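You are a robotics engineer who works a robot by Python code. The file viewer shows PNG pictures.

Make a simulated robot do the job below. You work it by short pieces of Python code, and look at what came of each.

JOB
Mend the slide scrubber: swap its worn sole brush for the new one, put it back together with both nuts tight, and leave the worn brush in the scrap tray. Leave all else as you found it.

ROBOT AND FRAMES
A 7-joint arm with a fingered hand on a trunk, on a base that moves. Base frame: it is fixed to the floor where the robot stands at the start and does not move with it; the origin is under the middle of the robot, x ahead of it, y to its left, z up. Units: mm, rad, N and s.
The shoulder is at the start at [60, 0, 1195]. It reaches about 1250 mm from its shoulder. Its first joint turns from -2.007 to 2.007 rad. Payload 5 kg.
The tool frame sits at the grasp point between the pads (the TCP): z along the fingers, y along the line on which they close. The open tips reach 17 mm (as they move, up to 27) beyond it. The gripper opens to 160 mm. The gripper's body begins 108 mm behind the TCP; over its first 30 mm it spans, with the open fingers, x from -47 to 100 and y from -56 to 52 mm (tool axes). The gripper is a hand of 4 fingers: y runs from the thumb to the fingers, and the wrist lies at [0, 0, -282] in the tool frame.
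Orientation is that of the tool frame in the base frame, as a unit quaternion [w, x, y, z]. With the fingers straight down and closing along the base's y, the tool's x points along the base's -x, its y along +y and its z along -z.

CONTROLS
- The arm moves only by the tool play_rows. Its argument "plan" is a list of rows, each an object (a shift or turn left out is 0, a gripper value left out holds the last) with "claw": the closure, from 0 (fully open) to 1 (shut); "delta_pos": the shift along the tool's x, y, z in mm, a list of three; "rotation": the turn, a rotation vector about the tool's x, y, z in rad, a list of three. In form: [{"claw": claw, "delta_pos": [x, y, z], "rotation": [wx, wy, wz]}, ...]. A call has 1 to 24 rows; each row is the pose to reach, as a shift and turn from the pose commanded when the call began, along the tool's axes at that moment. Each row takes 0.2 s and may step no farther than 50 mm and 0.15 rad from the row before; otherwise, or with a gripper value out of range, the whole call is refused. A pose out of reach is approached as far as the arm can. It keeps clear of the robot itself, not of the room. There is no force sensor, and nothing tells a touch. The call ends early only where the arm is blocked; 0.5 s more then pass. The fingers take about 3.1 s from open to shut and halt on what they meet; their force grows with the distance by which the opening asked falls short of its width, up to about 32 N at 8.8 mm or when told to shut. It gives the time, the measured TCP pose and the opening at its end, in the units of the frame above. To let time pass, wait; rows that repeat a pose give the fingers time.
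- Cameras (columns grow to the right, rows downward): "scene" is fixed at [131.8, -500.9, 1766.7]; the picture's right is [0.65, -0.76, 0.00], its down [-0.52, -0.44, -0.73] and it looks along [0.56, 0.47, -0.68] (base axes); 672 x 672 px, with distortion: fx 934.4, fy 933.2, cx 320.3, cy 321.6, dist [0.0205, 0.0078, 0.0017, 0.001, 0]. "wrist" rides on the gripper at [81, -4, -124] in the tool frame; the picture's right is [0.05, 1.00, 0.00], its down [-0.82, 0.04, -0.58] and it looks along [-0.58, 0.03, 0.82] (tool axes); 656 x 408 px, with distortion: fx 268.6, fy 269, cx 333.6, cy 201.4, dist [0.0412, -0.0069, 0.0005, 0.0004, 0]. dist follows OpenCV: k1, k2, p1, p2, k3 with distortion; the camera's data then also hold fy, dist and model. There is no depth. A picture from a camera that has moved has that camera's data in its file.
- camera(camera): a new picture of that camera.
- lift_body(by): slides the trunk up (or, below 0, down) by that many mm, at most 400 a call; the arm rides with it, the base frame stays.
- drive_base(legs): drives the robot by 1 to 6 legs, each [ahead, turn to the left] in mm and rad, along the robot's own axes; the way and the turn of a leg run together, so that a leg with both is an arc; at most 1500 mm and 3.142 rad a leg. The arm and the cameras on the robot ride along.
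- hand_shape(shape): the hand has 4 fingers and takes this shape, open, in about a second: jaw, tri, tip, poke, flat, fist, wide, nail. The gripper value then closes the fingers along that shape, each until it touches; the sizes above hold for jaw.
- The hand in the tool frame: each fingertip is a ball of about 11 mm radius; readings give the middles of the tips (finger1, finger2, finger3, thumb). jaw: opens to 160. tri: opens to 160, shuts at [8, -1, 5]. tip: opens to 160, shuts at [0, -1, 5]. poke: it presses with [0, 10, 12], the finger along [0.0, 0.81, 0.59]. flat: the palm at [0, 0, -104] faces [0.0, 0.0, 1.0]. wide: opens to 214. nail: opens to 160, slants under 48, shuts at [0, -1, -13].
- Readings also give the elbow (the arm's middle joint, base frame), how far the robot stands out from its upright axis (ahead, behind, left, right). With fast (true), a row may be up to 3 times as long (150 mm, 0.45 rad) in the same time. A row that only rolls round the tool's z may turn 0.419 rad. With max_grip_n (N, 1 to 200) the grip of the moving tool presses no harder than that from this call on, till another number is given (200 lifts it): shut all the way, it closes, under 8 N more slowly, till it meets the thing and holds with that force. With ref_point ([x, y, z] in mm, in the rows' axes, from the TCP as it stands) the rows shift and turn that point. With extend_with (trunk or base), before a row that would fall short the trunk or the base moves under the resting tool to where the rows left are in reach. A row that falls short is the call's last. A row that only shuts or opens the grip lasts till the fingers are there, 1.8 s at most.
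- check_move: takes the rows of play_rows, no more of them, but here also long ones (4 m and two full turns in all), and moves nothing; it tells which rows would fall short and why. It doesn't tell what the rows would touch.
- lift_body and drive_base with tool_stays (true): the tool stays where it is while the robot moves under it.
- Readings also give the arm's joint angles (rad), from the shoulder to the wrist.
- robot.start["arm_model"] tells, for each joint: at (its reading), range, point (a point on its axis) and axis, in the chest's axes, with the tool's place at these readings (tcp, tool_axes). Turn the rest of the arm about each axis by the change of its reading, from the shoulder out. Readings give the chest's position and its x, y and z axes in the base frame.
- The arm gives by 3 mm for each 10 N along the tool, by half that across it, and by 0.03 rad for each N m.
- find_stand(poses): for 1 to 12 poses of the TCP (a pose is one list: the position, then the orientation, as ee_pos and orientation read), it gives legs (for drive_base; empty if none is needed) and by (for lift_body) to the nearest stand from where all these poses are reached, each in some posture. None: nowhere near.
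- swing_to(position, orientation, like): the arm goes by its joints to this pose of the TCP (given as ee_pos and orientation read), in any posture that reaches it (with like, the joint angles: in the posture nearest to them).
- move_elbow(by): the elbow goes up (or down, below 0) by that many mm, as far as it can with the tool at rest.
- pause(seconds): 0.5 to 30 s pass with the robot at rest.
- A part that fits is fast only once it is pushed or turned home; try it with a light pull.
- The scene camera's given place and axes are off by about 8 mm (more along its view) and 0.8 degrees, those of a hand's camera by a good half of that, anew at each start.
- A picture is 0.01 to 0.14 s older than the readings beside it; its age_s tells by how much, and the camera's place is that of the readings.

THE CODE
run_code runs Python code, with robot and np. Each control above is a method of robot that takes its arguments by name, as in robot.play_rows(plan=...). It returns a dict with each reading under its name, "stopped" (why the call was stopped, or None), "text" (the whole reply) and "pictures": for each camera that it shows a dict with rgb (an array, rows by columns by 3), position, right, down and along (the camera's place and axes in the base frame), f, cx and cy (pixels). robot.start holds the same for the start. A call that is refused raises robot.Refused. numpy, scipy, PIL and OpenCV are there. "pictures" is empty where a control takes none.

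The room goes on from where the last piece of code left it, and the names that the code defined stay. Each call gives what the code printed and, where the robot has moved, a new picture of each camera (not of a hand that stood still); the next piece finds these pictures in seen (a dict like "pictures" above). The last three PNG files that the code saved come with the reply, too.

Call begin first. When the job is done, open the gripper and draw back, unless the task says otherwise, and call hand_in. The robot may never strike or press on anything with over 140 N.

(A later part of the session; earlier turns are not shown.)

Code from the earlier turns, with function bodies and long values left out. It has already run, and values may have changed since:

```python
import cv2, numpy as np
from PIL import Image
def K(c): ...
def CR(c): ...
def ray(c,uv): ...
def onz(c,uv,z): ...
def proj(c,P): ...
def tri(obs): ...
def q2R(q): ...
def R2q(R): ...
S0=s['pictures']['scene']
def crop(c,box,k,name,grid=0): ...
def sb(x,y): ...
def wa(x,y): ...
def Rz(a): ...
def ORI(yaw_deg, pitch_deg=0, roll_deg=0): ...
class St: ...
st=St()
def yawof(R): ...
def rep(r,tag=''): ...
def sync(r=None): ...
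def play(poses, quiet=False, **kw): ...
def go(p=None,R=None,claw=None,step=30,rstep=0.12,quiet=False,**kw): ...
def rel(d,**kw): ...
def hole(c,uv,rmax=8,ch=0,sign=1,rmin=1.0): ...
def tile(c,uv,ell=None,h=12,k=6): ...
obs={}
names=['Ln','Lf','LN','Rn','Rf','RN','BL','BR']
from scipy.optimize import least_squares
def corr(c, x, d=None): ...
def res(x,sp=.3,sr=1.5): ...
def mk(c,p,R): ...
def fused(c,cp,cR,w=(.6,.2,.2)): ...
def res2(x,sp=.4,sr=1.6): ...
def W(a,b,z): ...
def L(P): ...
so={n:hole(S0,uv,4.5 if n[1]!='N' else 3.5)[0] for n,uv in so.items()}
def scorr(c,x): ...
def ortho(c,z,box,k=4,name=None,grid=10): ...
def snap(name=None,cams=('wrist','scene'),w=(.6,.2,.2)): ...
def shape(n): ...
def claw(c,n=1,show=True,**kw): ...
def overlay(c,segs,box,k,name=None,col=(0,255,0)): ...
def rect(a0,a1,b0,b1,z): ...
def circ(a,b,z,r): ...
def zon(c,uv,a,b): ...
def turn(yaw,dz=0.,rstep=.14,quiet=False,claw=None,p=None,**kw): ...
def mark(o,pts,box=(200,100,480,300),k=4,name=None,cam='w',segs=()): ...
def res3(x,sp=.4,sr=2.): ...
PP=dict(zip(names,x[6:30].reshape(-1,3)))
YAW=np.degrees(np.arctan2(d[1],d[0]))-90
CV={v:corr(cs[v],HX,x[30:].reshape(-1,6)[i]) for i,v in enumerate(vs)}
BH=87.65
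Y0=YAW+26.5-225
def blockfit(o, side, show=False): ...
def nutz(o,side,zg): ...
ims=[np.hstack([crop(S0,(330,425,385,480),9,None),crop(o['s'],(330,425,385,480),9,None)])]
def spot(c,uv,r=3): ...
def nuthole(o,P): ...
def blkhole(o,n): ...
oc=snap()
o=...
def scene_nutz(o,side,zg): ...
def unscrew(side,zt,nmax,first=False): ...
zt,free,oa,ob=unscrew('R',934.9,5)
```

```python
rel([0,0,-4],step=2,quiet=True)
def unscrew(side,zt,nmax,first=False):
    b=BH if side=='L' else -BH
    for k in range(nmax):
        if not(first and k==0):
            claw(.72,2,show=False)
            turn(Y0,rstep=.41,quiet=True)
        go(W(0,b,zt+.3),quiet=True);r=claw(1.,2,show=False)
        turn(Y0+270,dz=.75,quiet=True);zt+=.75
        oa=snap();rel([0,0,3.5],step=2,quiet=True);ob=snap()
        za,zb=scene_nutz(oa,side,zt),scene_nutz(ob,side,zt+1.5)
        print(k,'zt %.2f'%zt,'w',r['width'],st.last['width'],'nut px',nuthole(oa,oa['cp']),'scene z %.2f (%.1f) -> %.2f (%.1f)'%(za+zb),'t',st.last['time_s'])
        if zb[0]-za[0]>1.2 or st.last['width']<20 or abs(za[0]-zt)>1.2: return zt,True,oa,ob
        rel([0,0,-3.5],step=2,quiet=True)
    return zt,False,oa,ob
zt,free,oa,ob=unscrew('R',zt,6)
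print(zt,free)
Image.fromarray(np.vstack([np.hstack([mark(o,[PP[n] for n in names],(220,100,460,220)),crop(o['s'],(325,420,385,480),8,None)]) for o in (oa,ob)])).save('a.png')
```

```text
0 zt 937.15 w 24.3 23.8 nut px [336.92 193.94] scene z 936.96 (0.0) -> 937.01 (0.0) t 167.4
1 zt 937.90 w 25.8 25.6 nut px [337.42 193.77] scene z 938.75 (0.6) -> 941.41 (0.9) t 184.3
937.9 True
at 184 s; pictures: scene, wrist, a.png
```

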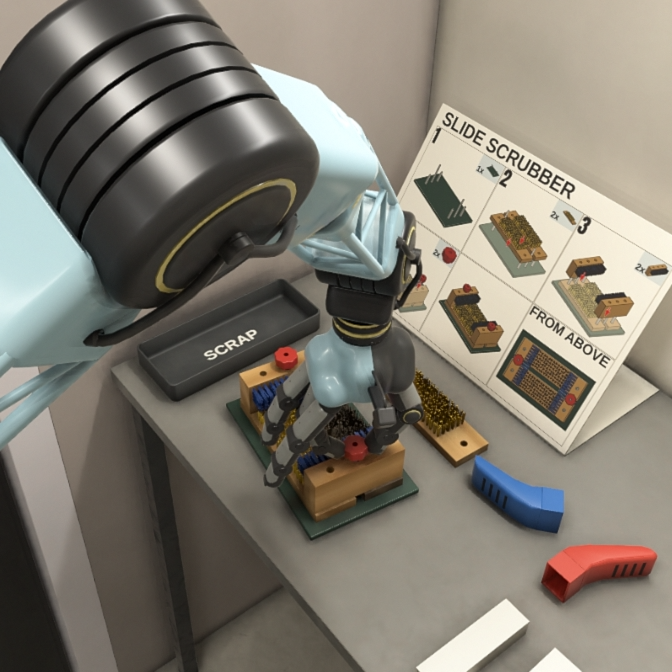

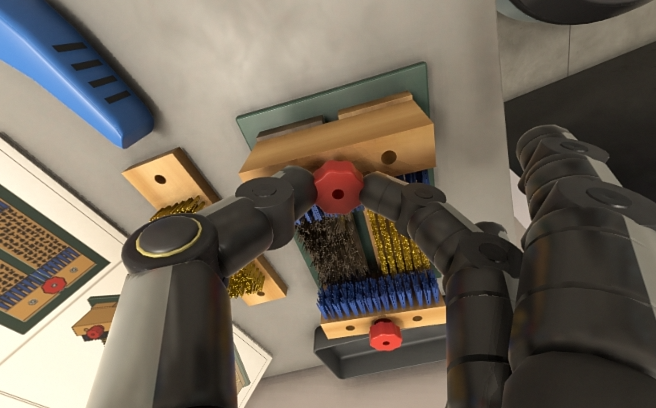

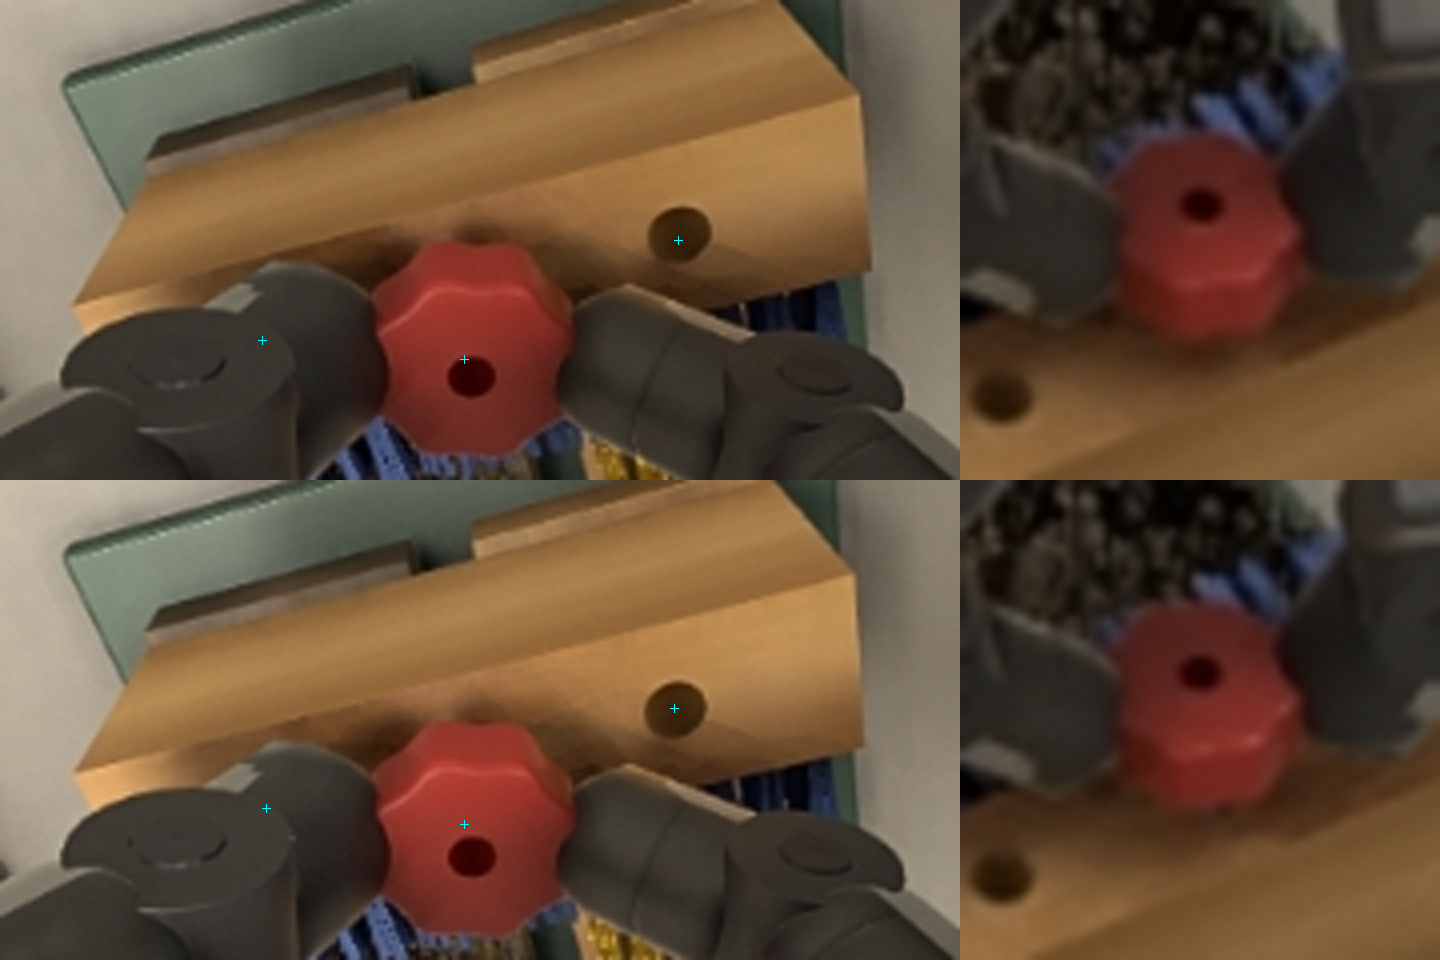

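```python
rel([0,0,12],step=2,quiet=True);o1=snap()
rel([0,0,25],step=8);o2=snap('nutR_up')
print(nuthole(o1,o1['cp']),nuthole(o2,o2['cp']))
Image.fromarray(np.vstack([np.hstack([mark(o,[PP[n] for n in names],(220,100,460,220)),crop(o['s'],(320,400,400,480),6,None)]) for o in (o1,o2)])).save('a.png')
```

```text
t 187.0 p [697.7 -94.  978.7] err [-0.59 -0.13  0.  ] rerr(mrad) [-2.7  1.   0.7] yaw 49.9 w 25.6 
[337.67 193.82] [337.66 193.82]
at 187 s; pictures: scene, wrist, a.png
```

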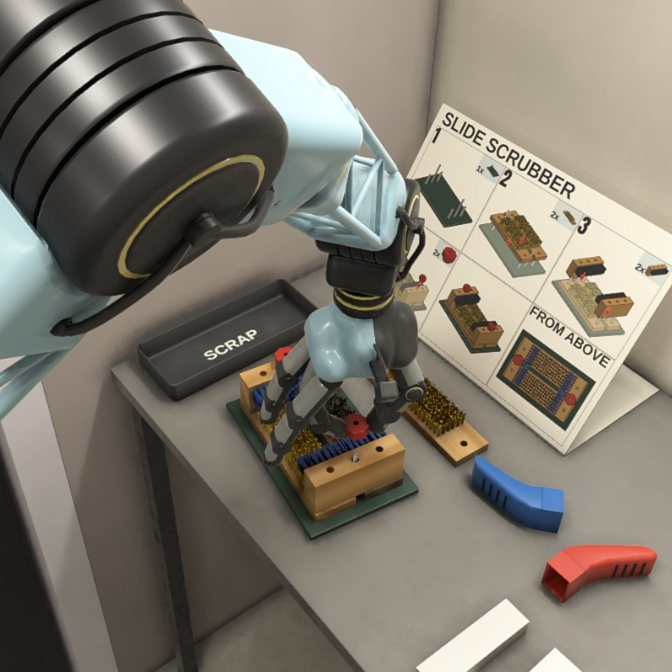

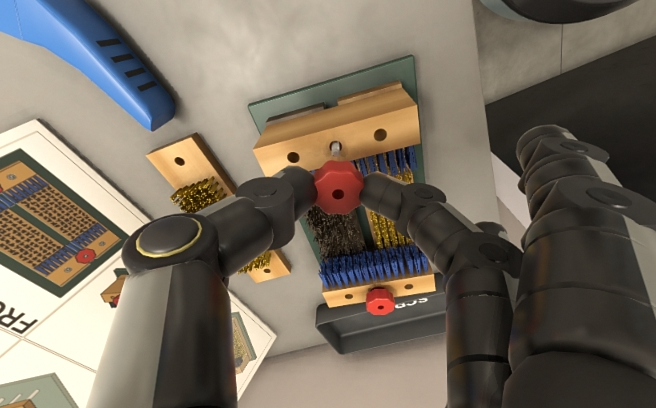

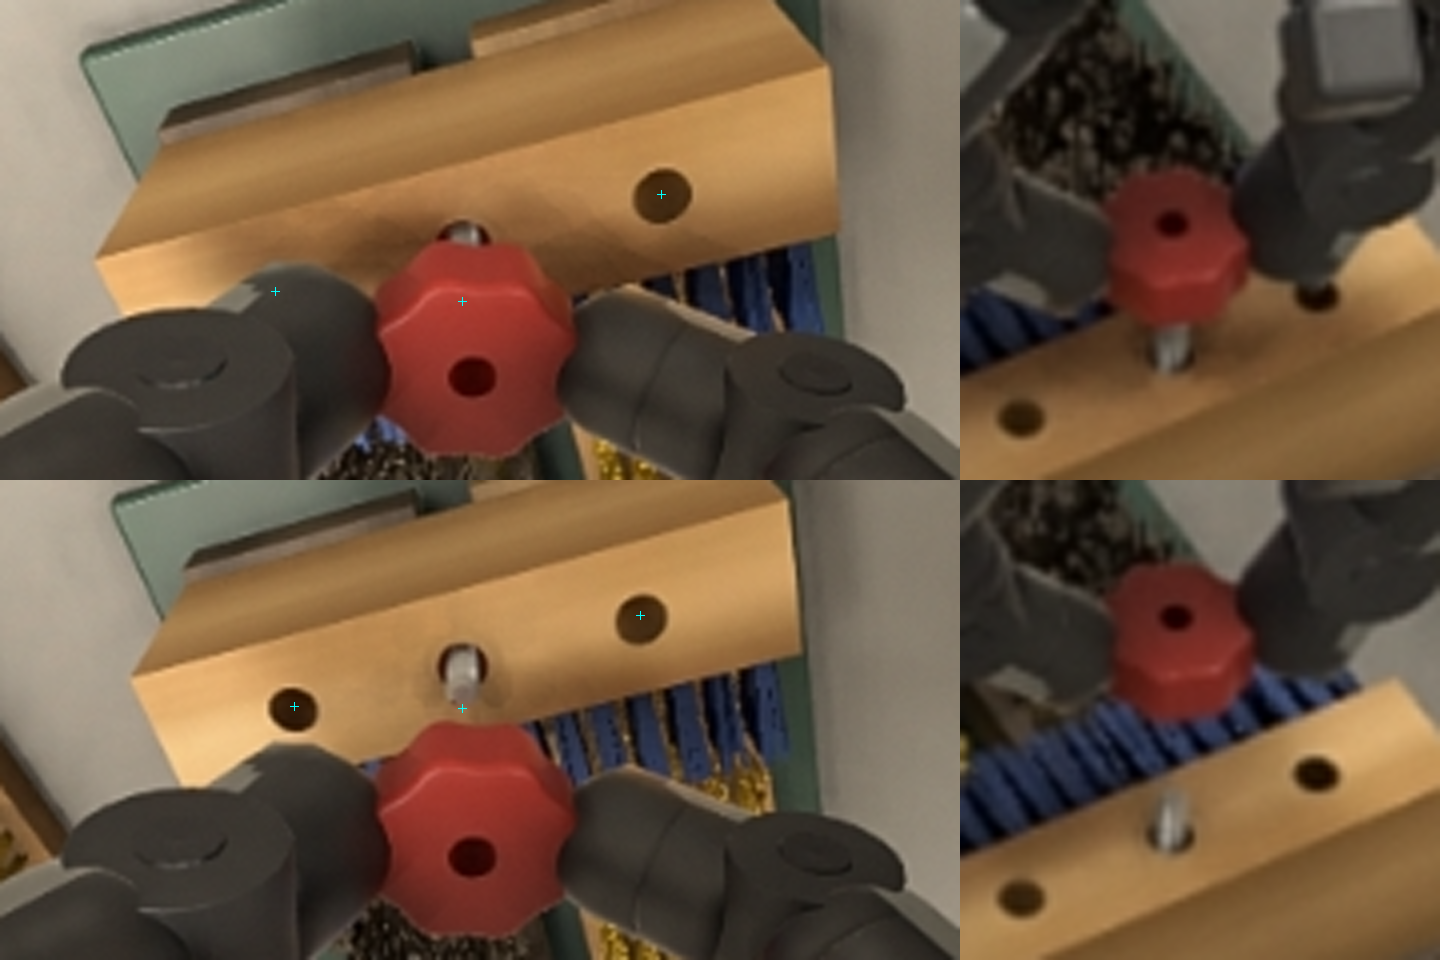

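```python
ZT=842.7
go(W(-72,-165,980),quiet=True)
go(W(-72,-165,875),quiet=True)
go(W(-72,-165,860.7),step=2.5)
oa=snap()
claw(.80,1);claw(.72,2)
ob=snap()
rel([0,0,30],step=8,quiet=True);oc=snap('nutR_park')
rel([0,0,100])
Image.fromarray(np.vstack([mark(o,[W(-72,-165,861.6)],(220,100,460,220)) for o in (oa,ob,oc)])).save('a.png')
```

```text
t 191.1 p [ 601.9 -140.1  860. ] err [-0.95 -0.87 -0.7 ] rerr(mrad) [1.8 0.8 1.5] yaw 50.0 w 25.6 
claw 0.800 t 192.1 w 31.6 [[29.8, 98.7, 3.3], [0.5, 25.0, 5.0], [-30.4, 95.5, 4.0], [-0.4, -25.0, 2.7]]
claw 0.720 t 193.4 w 44.8 [[30.5, 122.5, -12.4], [0.2, 31.4, 5.8], [-30.6, 123.9, -14.8], [-0.3, -35.2, 4.1]]
 t 196.0 p [ 601.6 -137.9  990.1] err [-1.25  1.33 -0.6 ] rerr(mrad) [ 2.7 -1.   3.3] yaw 50.1 w 44.9
at 196 s; pictures: scene, wrist, a.png
```

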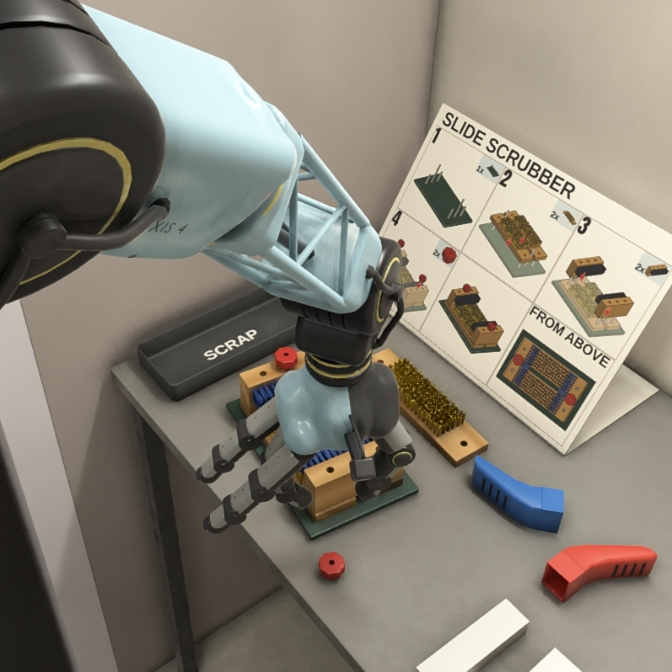

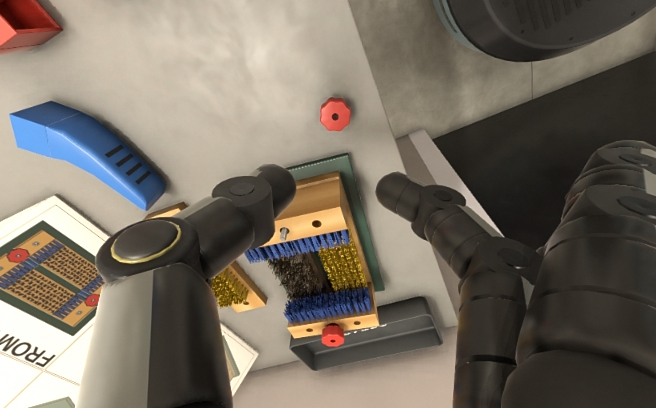

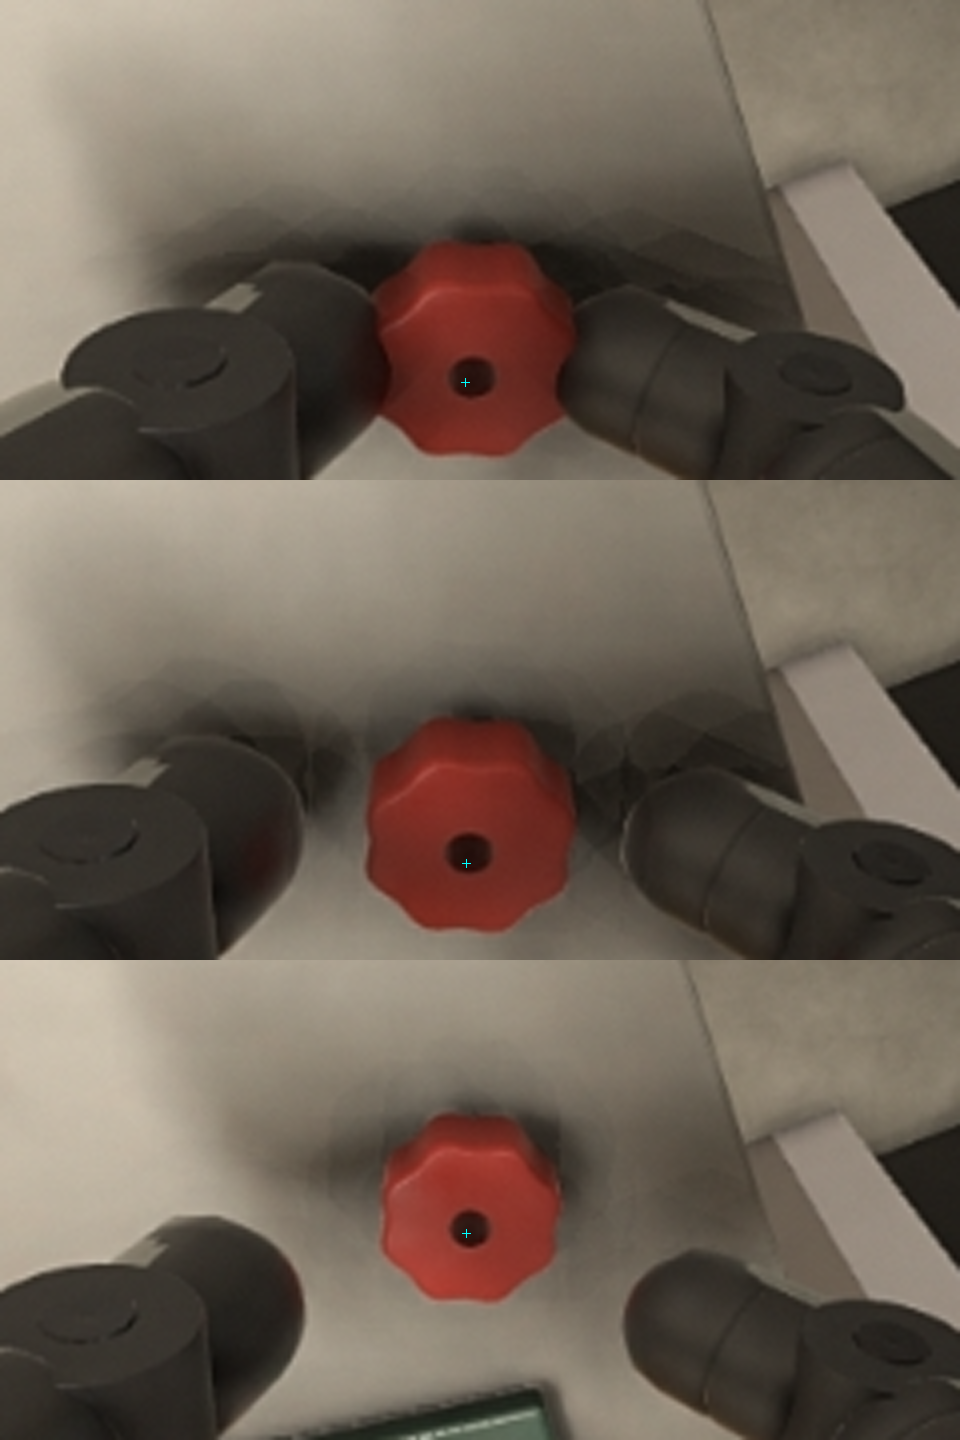

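```python
turn(Y0,p=W(0,BH,990))
go(W(0,BH,945),quiet=True);go(W(0,BH,933.7),step=4)
o1=snap();claw(1.,2);o2=snap('gripL')
turn(Y0+30,dz=.1,rstep=.08,quiet=True);o3=snap()
turn(Y0+270,dz=.65);o4=snap()
print(scene_nutz(o4,'L',934.1))
Image.fromarray(np.vstack([np.hstack([mark(o,[PP[n] for n in names],(220,100,460,220),3),crop(o['s'],(245,320,325,380),6,None)]) for o in (o1,o2,o3,o4)])).save('a.png')
```

```text
t 203.5 p [762.1  69.8 990. ] err [-0.83  0.72  0.  ] rerr(mrad) [ 1.4  3.8 -3.7] yaw 139.7 w 44.9 
   q [-0.377, 0.705, -0.394, 1.663, 0.342, 0.845, 2.11] [0.2, 31.4, 5.8] [-0.3, -35.2, 4.1]
 t 205.1 p [762.7  70.  932.2] err [-0.23  0.92 -1.5 ] rerr(mrad) [-0.5  4.4  2.6] yaw 140.0 w 44.9 
claw 1.000 t 207.7 w 22.5 [[29.6, 94.2, 4.9], [-0.4, 19.3, 5.9], [-30.1, 99.9, 3.1], [-0.3, -23.7, 3.6]]
 t 216.3 p [762.3  70.  933.6] err [-0.63  0.92 -0.85] rerr(mrad) [ 2.7 -1.   1.5] yaw 50.0 w 21.9 
   q [0.421, 0.895, 0.761, 1.681, -0.764, 0.887, -1.782] [-0.4, 19.3, 5.9] [0.2, -22.9, 3.0]
(np.float64(934.0585773435249), np.float64(0.020943598445057887))
at 216 s; pictures: scene, wrist, a.png
```

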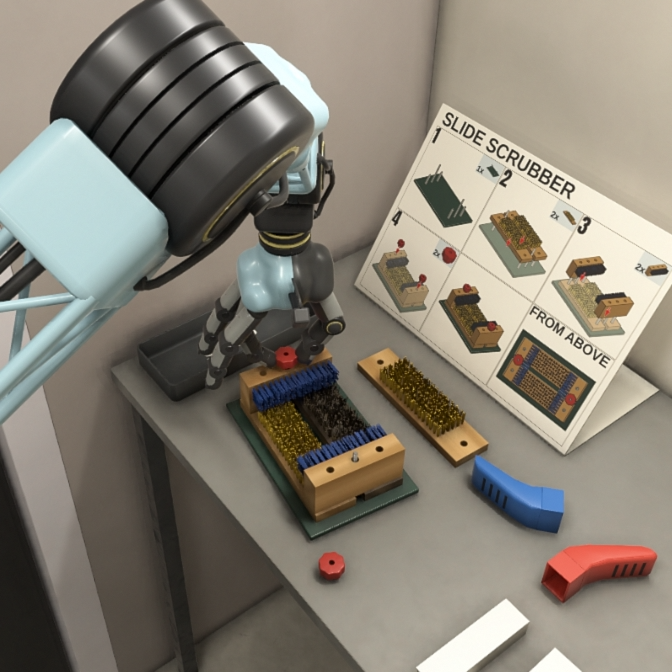

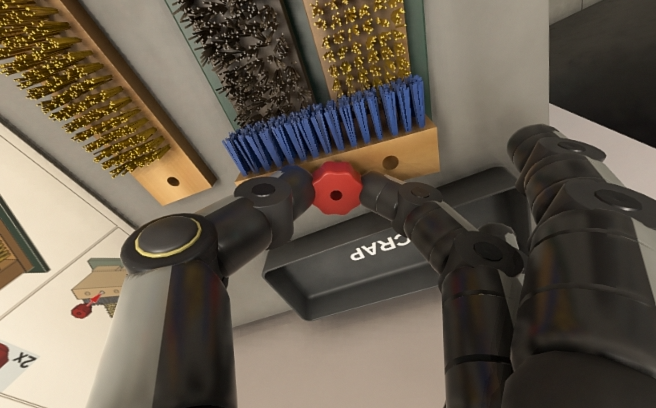

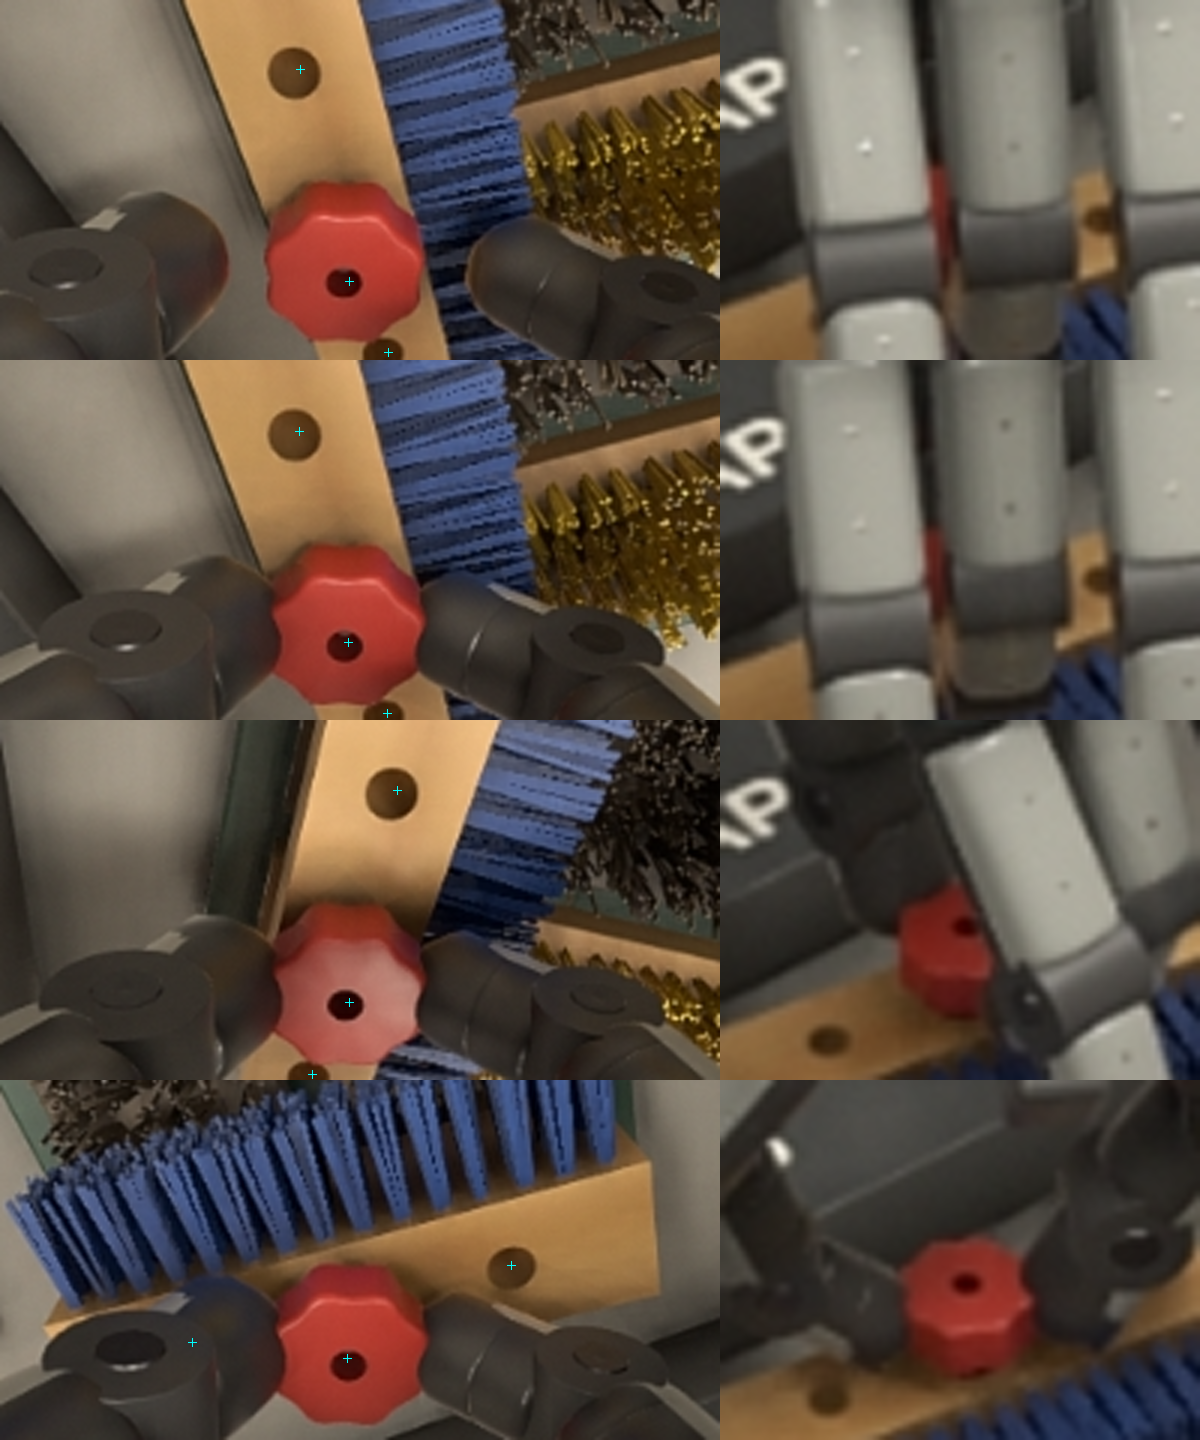

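```python
zt,free,oa,ob=unscrew('L',934.05,6)
print(zt,free)
Image.fromarray(np.vstack([np.hstack([mark(o,[PP[n] for n in names],(220,100,460,220)),crop(o['s'],(255,320,315,380),8,None)]) for o in (oa,ob)])).save('a.png')
```

```text
0 zt 934.80 w 23.7 23.4 nut px [336.35 194.35] scene z 934.76 (0.0) -> 934.74 (0.0) t 232.9
1 zt 935.55 w 22.6 23.1 nut px [335.74 193.66] scene z 935.42 (0.0) -> 935.45 (0.0) t 250.2
2 zt 936.30 w 22.8 23.1 nut px [336.2  193.34] scene z 936.32 (0.0) -> 936.31 (0.0) t 267.4
3 zt 937.05 w 24.5 23.9 nut px [336.34 193.74] scene z 936.89 (0.1) -> 936.86 (0.1) t 283.9
4 zt 937.80 w 22.0 22.4 nut px [336.17 193.33] scene z 938.53 (0.1) -> 941.86 (0.1) t 302.1
937.8 True
at 302 s; pictures: scene, wrist, a.png
```

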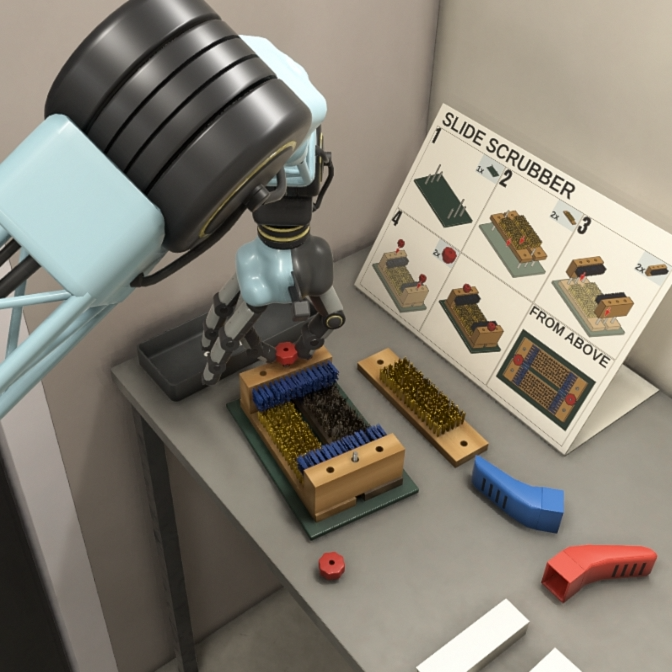

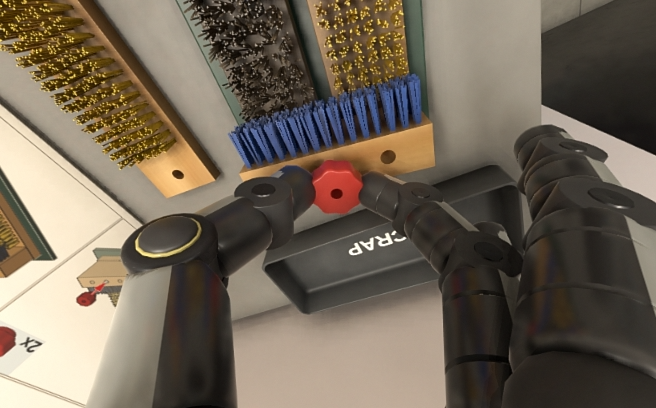

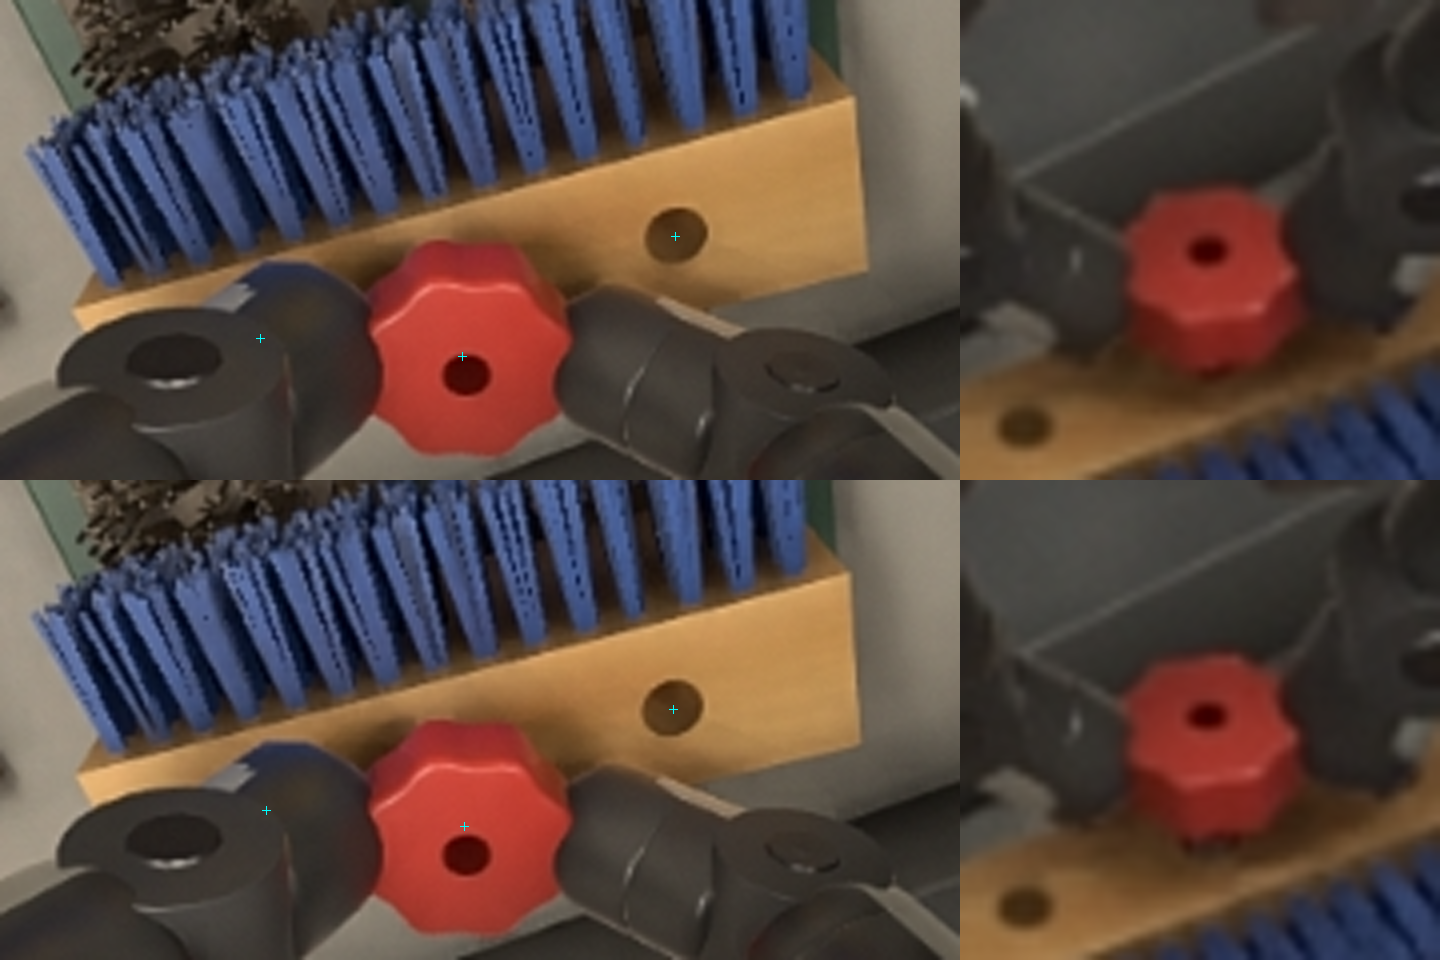

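```python
rel([0,0,12],step=2,quiet=True)
rel([0,0,28],step=8,quiet=True);o2=snap('nutL_up');print(nuthole(o2,o2['cp']))
go(W(-64,-232,982),quiet=True)
go(W(-64,-232,875),quiet=True)
go(W(-64,-232,860.5),step=2.5)
oa=snap()
claw(.80,1);claw(.72,2)
ob=snap()
rel([0,0,30],step=8,quiet=True);oc=snap('nutL_park')
rel([0,0,100])
Image.fromarray(np.vstack([mark(o,[W(-64,-232,861.6)],(220,100,460,220),3) for o in (o2,oa,ob,oc)])).save('a.png')
```

```text
[336.11 193.47]
 t 311.2 p [ 585.8 -206.2  860.4] err [ 0.22 -1.75 -0.1 ] rerr(mrad) [ 0.   0.  -1.1] yaw 49.8 w 22.3 
claw 0.800 t 312.7 w 31.8 [[29.7, 115.2, -6.2], [-0.4, 26.5, 6.0], [-30.2, 115.5, -6.9], [-0.2, -27.8, 4.2]]
claw 0.720 t 313.6 w 45.4 [[29.8, 124.9, -14.6], [-0.7, 33.2, 6.2], [-30.6, 123.9, -14.9], [-0.3, -34.7, 3.8]]
 t 316.1 p [ 583.9 -207.1  991.2] err [-1.68 -2.65  0.7 ] rerr(mrad) [ 0.8 -1.8 -1.1] yaw 49.8 w 45.3
at 316 s; pictures: scene, wrist, a.png
```

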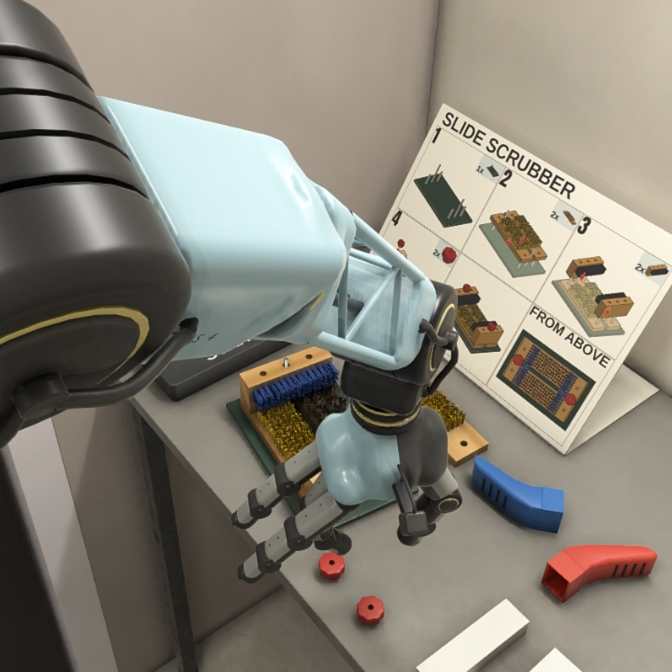

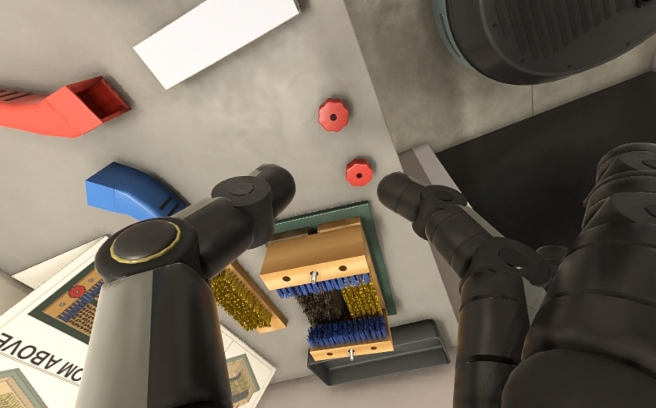

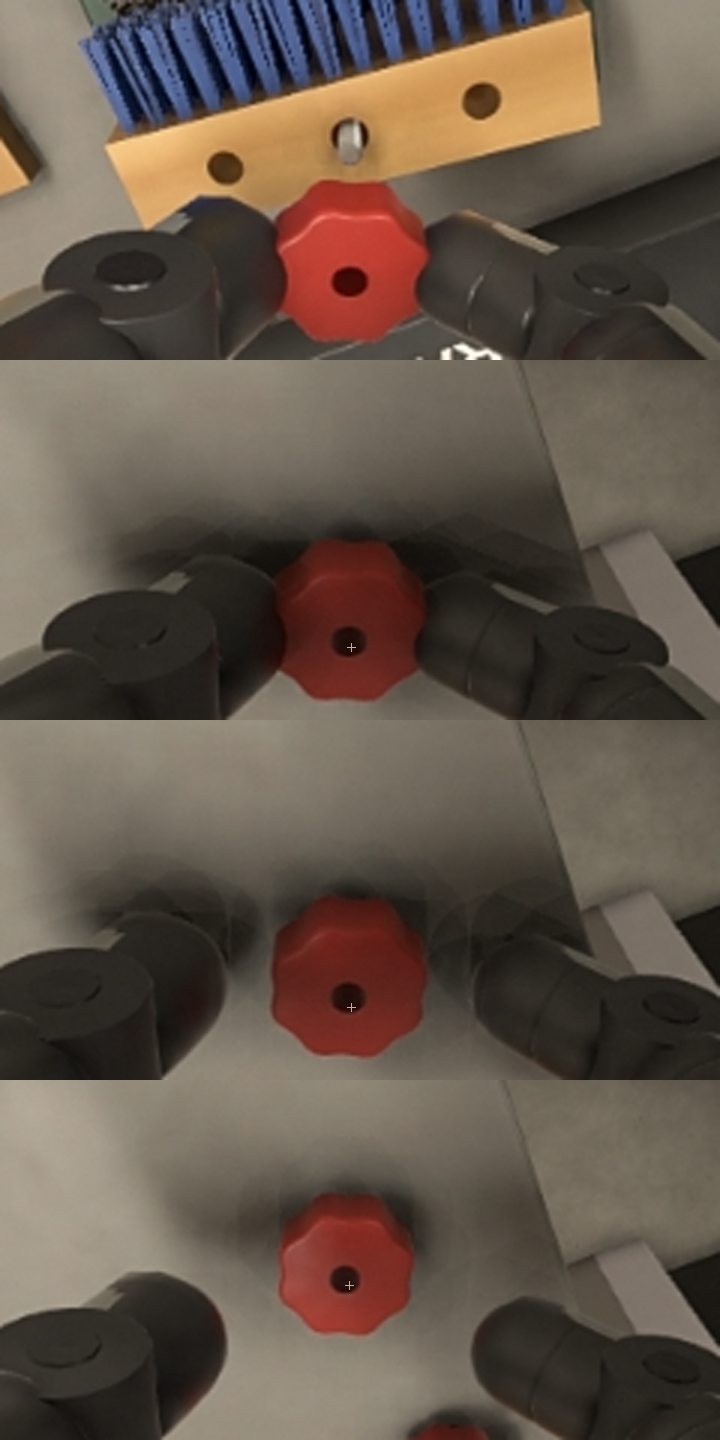

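```python
YP=YAW+90
turn(YP,p=W(0,-BH,990),claw=.1)
claw(.1,2)
go(W(0,-BH,935),quiet=True);o0=snap()
go(W(0,-BH,907),step=5);o1=snap()
claw(.22,1);claw(1.,2);o2=snap('gripBR')
def blockseg(a,b,z,h=52): return [rect(a-60,a+60,b-14,b+14,z),rect(a-60,a+60,b-14,b+14,z-h)]
Image.fromarray(np.vstack([mark(o,[PP[n] for n in ('Rn','Rf')],(140,80,530,250),3,segs=blockseg(0,-BH,914.5)) for o in (o0,o1,o2)])).save('a.png')
```

```text
t 317.7 p [697.3 -94.6 991.1] err [-0.99 -0.73  1.1 ] rerr(mrad) [-3.9  2.2  0.6] yaw 68.4 w 127.9 
   q [0.803, 0.787, 0.909, 1.843, -0.784, 0.92, -2.285] [-0.4, 78.0, 7.6] [0.3, -79.8, 4.5]
claw 0.100 t 318.4 w 144.0 [[29.8, 124.9, -14.6], [-0.2, 82.2, 7.1], [-30.6, 123.9, -14.9], [0.1, -85.6, 5.0]]
 t 320.8 p [697.4 -93.  907.1] err [-0.89  0.87  0.1 ] rerr(mrad) [-1.7 -1.1 -2.2] yaw 68.2 w 144.1 
claw 0.220 t 322.5 w 123.0 [[29.8, 124.9, -14.6], [0.4, 71.9, 6.9], [-29.9, 122.0, -12.2], [-0.9, -74.2, 5.1]]
claw 1.000 t 324.0 w 111.7 [[29.4, 107.2, -1.3], [0.2, 66.7, 6.1], [-29.3, 106.0, -1.7], [0.3, -68.3, 5.3]]
at 324 s; pictures: scene, wrist, a.png
```

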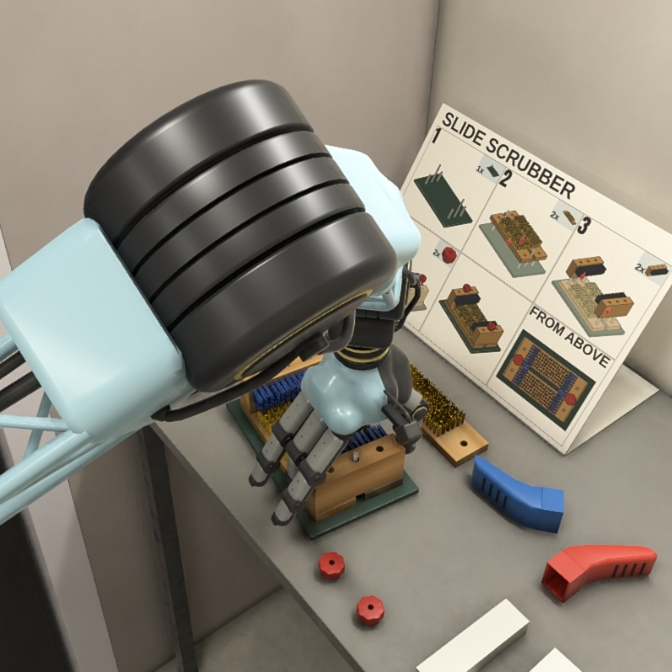

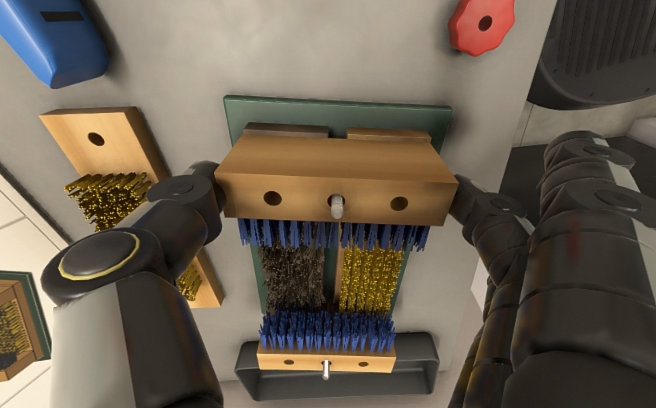

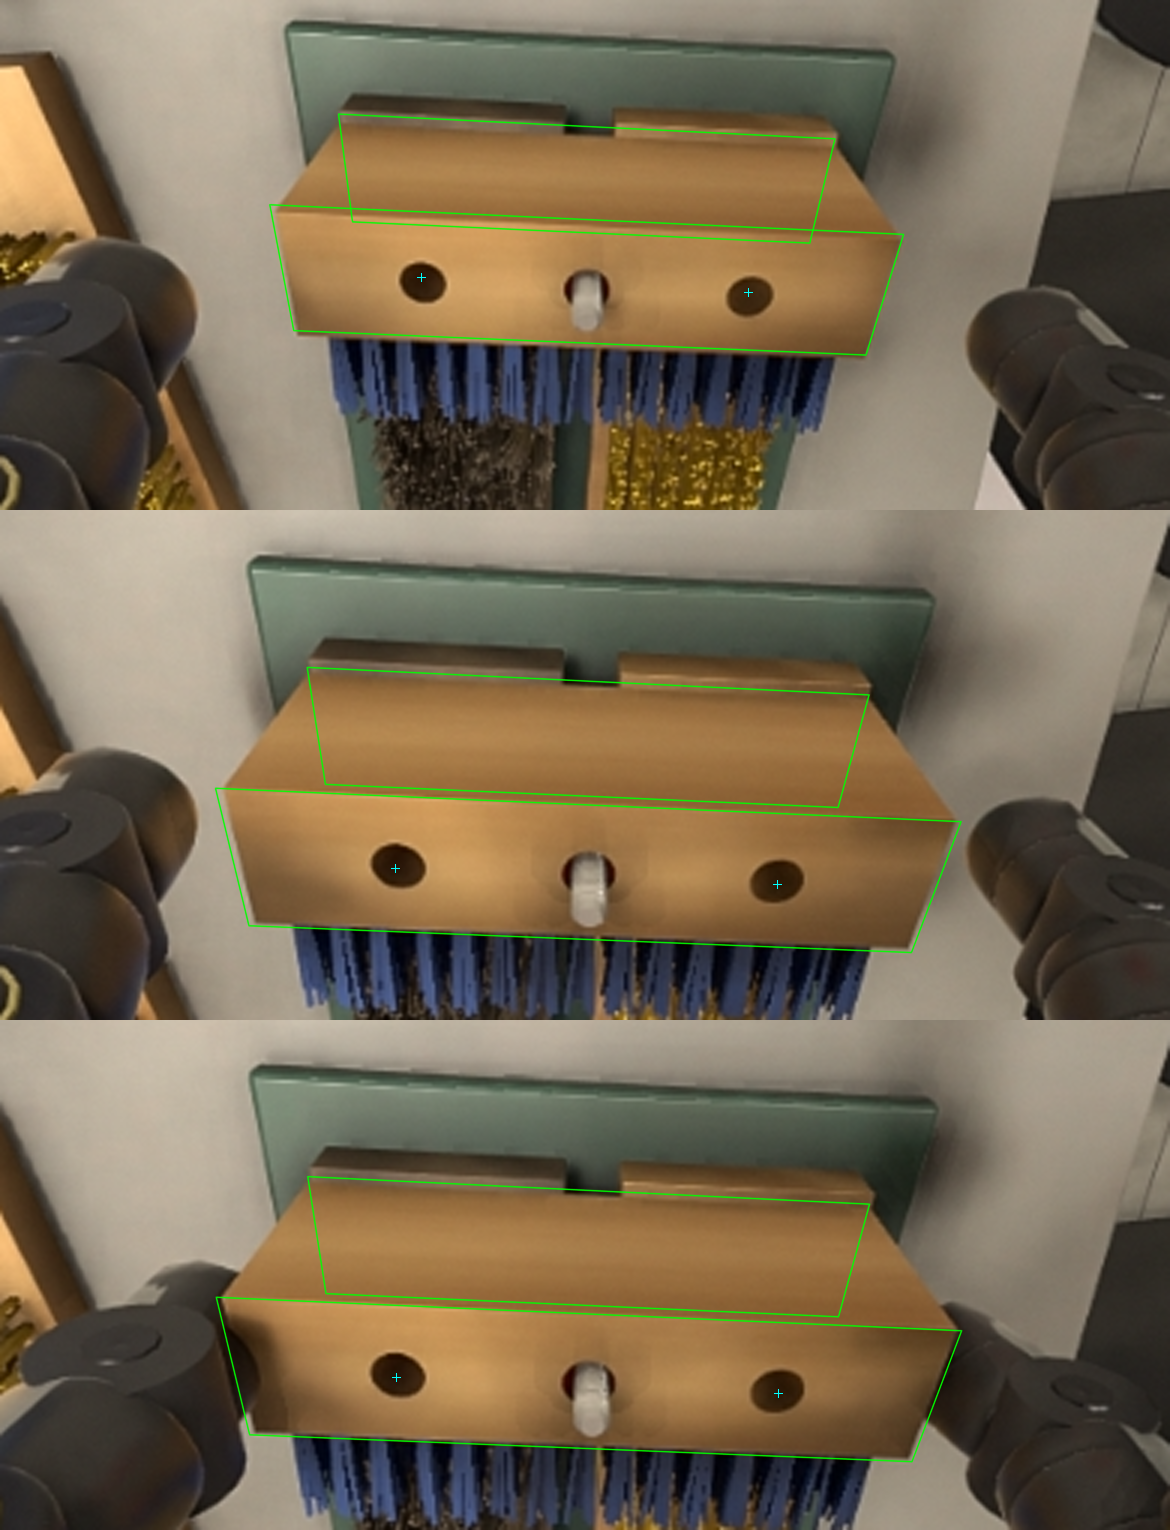

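```python
rel([0,0,10],step=2.5);o0=snap()
def held(o,pts): # points given in the tool frame -> base
    return [o['w']['tp']+o['w']['tR']@p for p in pts]
def totool(o,P): return o['w']['tR'].T@(np.array(P)-o['w']['tp'])
Image.fromarray(np.vstack([mark(o,[],(140,80,530,250),3,segs=blockseg(0,-BH,z)) for o,z in ((o0,924.5),)])).save('a.png')
```

```text
t 325.3 p [698.5 -93.5 916.9] err [ 0.21  0.37 -0.1 ] rerr(mrad) [-1.7 -1.1 -2.2] yaw 68.2 w 119.1
at 325 s; pictures: scene, wrist, a.png
```

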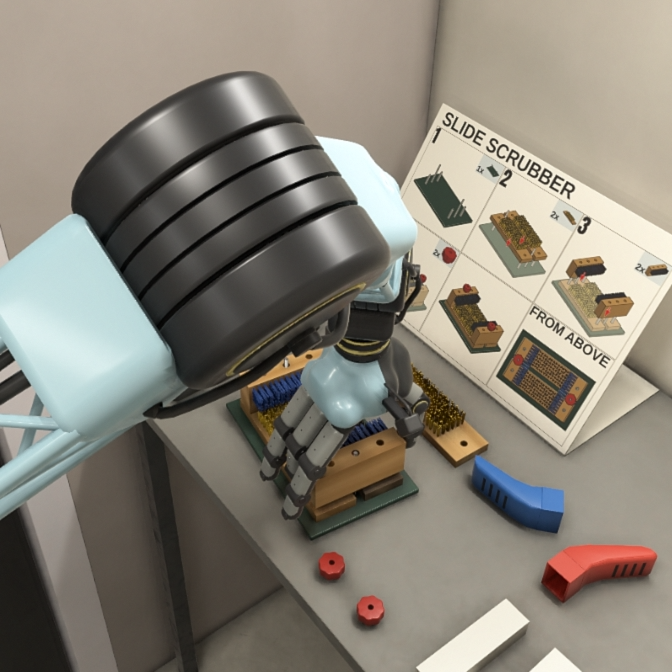

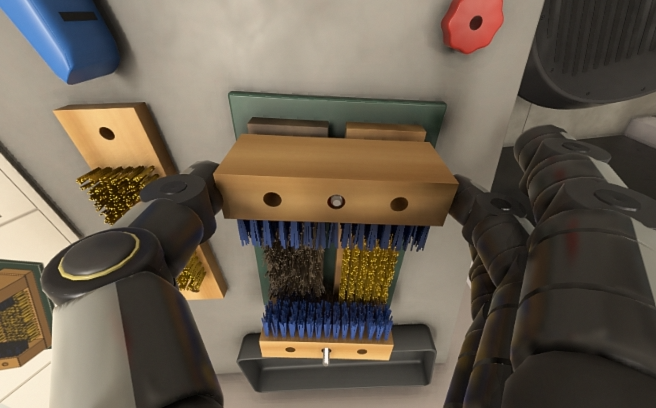

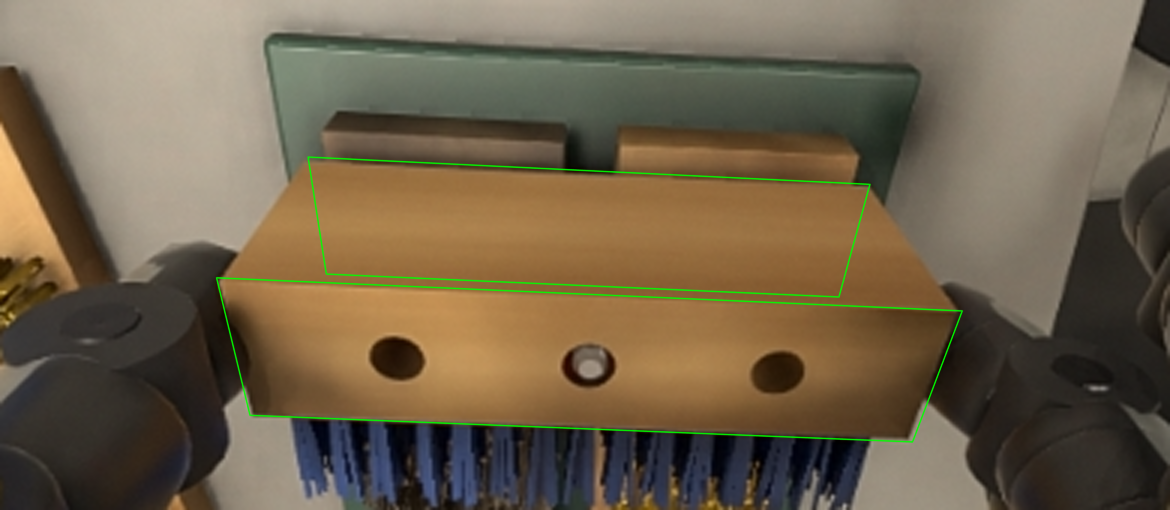

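```python
rel([0,0,35],step=4,quiet=True);o0=snap()
rel([0,0,40],step=4);o1=snap('BR_up')
print(st.last['fingertips'])
Image.fromarray(np.vstack([mark(o,[],(140,80,530,250),3,segs=blockseg(0,-BH,o['cp'][2]+7.5)) for o in (o0,o1)])).save('a.png')
crop(o1['s'],(270,380,450,550),6,'b.png')
```

```text
t 329.8 p [697.2 -93.5 992.9] err [-1.09  0.37  0.9 ] rerr(mrad) [-1.7 -1.1 -2.2] yaw 68.2 w 119.1 
[[31.0, 96.0, 4.5], [0.2, 66.7, 6.1], [-29.7, 94.3, 5.1], [0.3, -68.3, 5.3]]
at 330 s; pictures: scene, wrist, a.png, b.png
```

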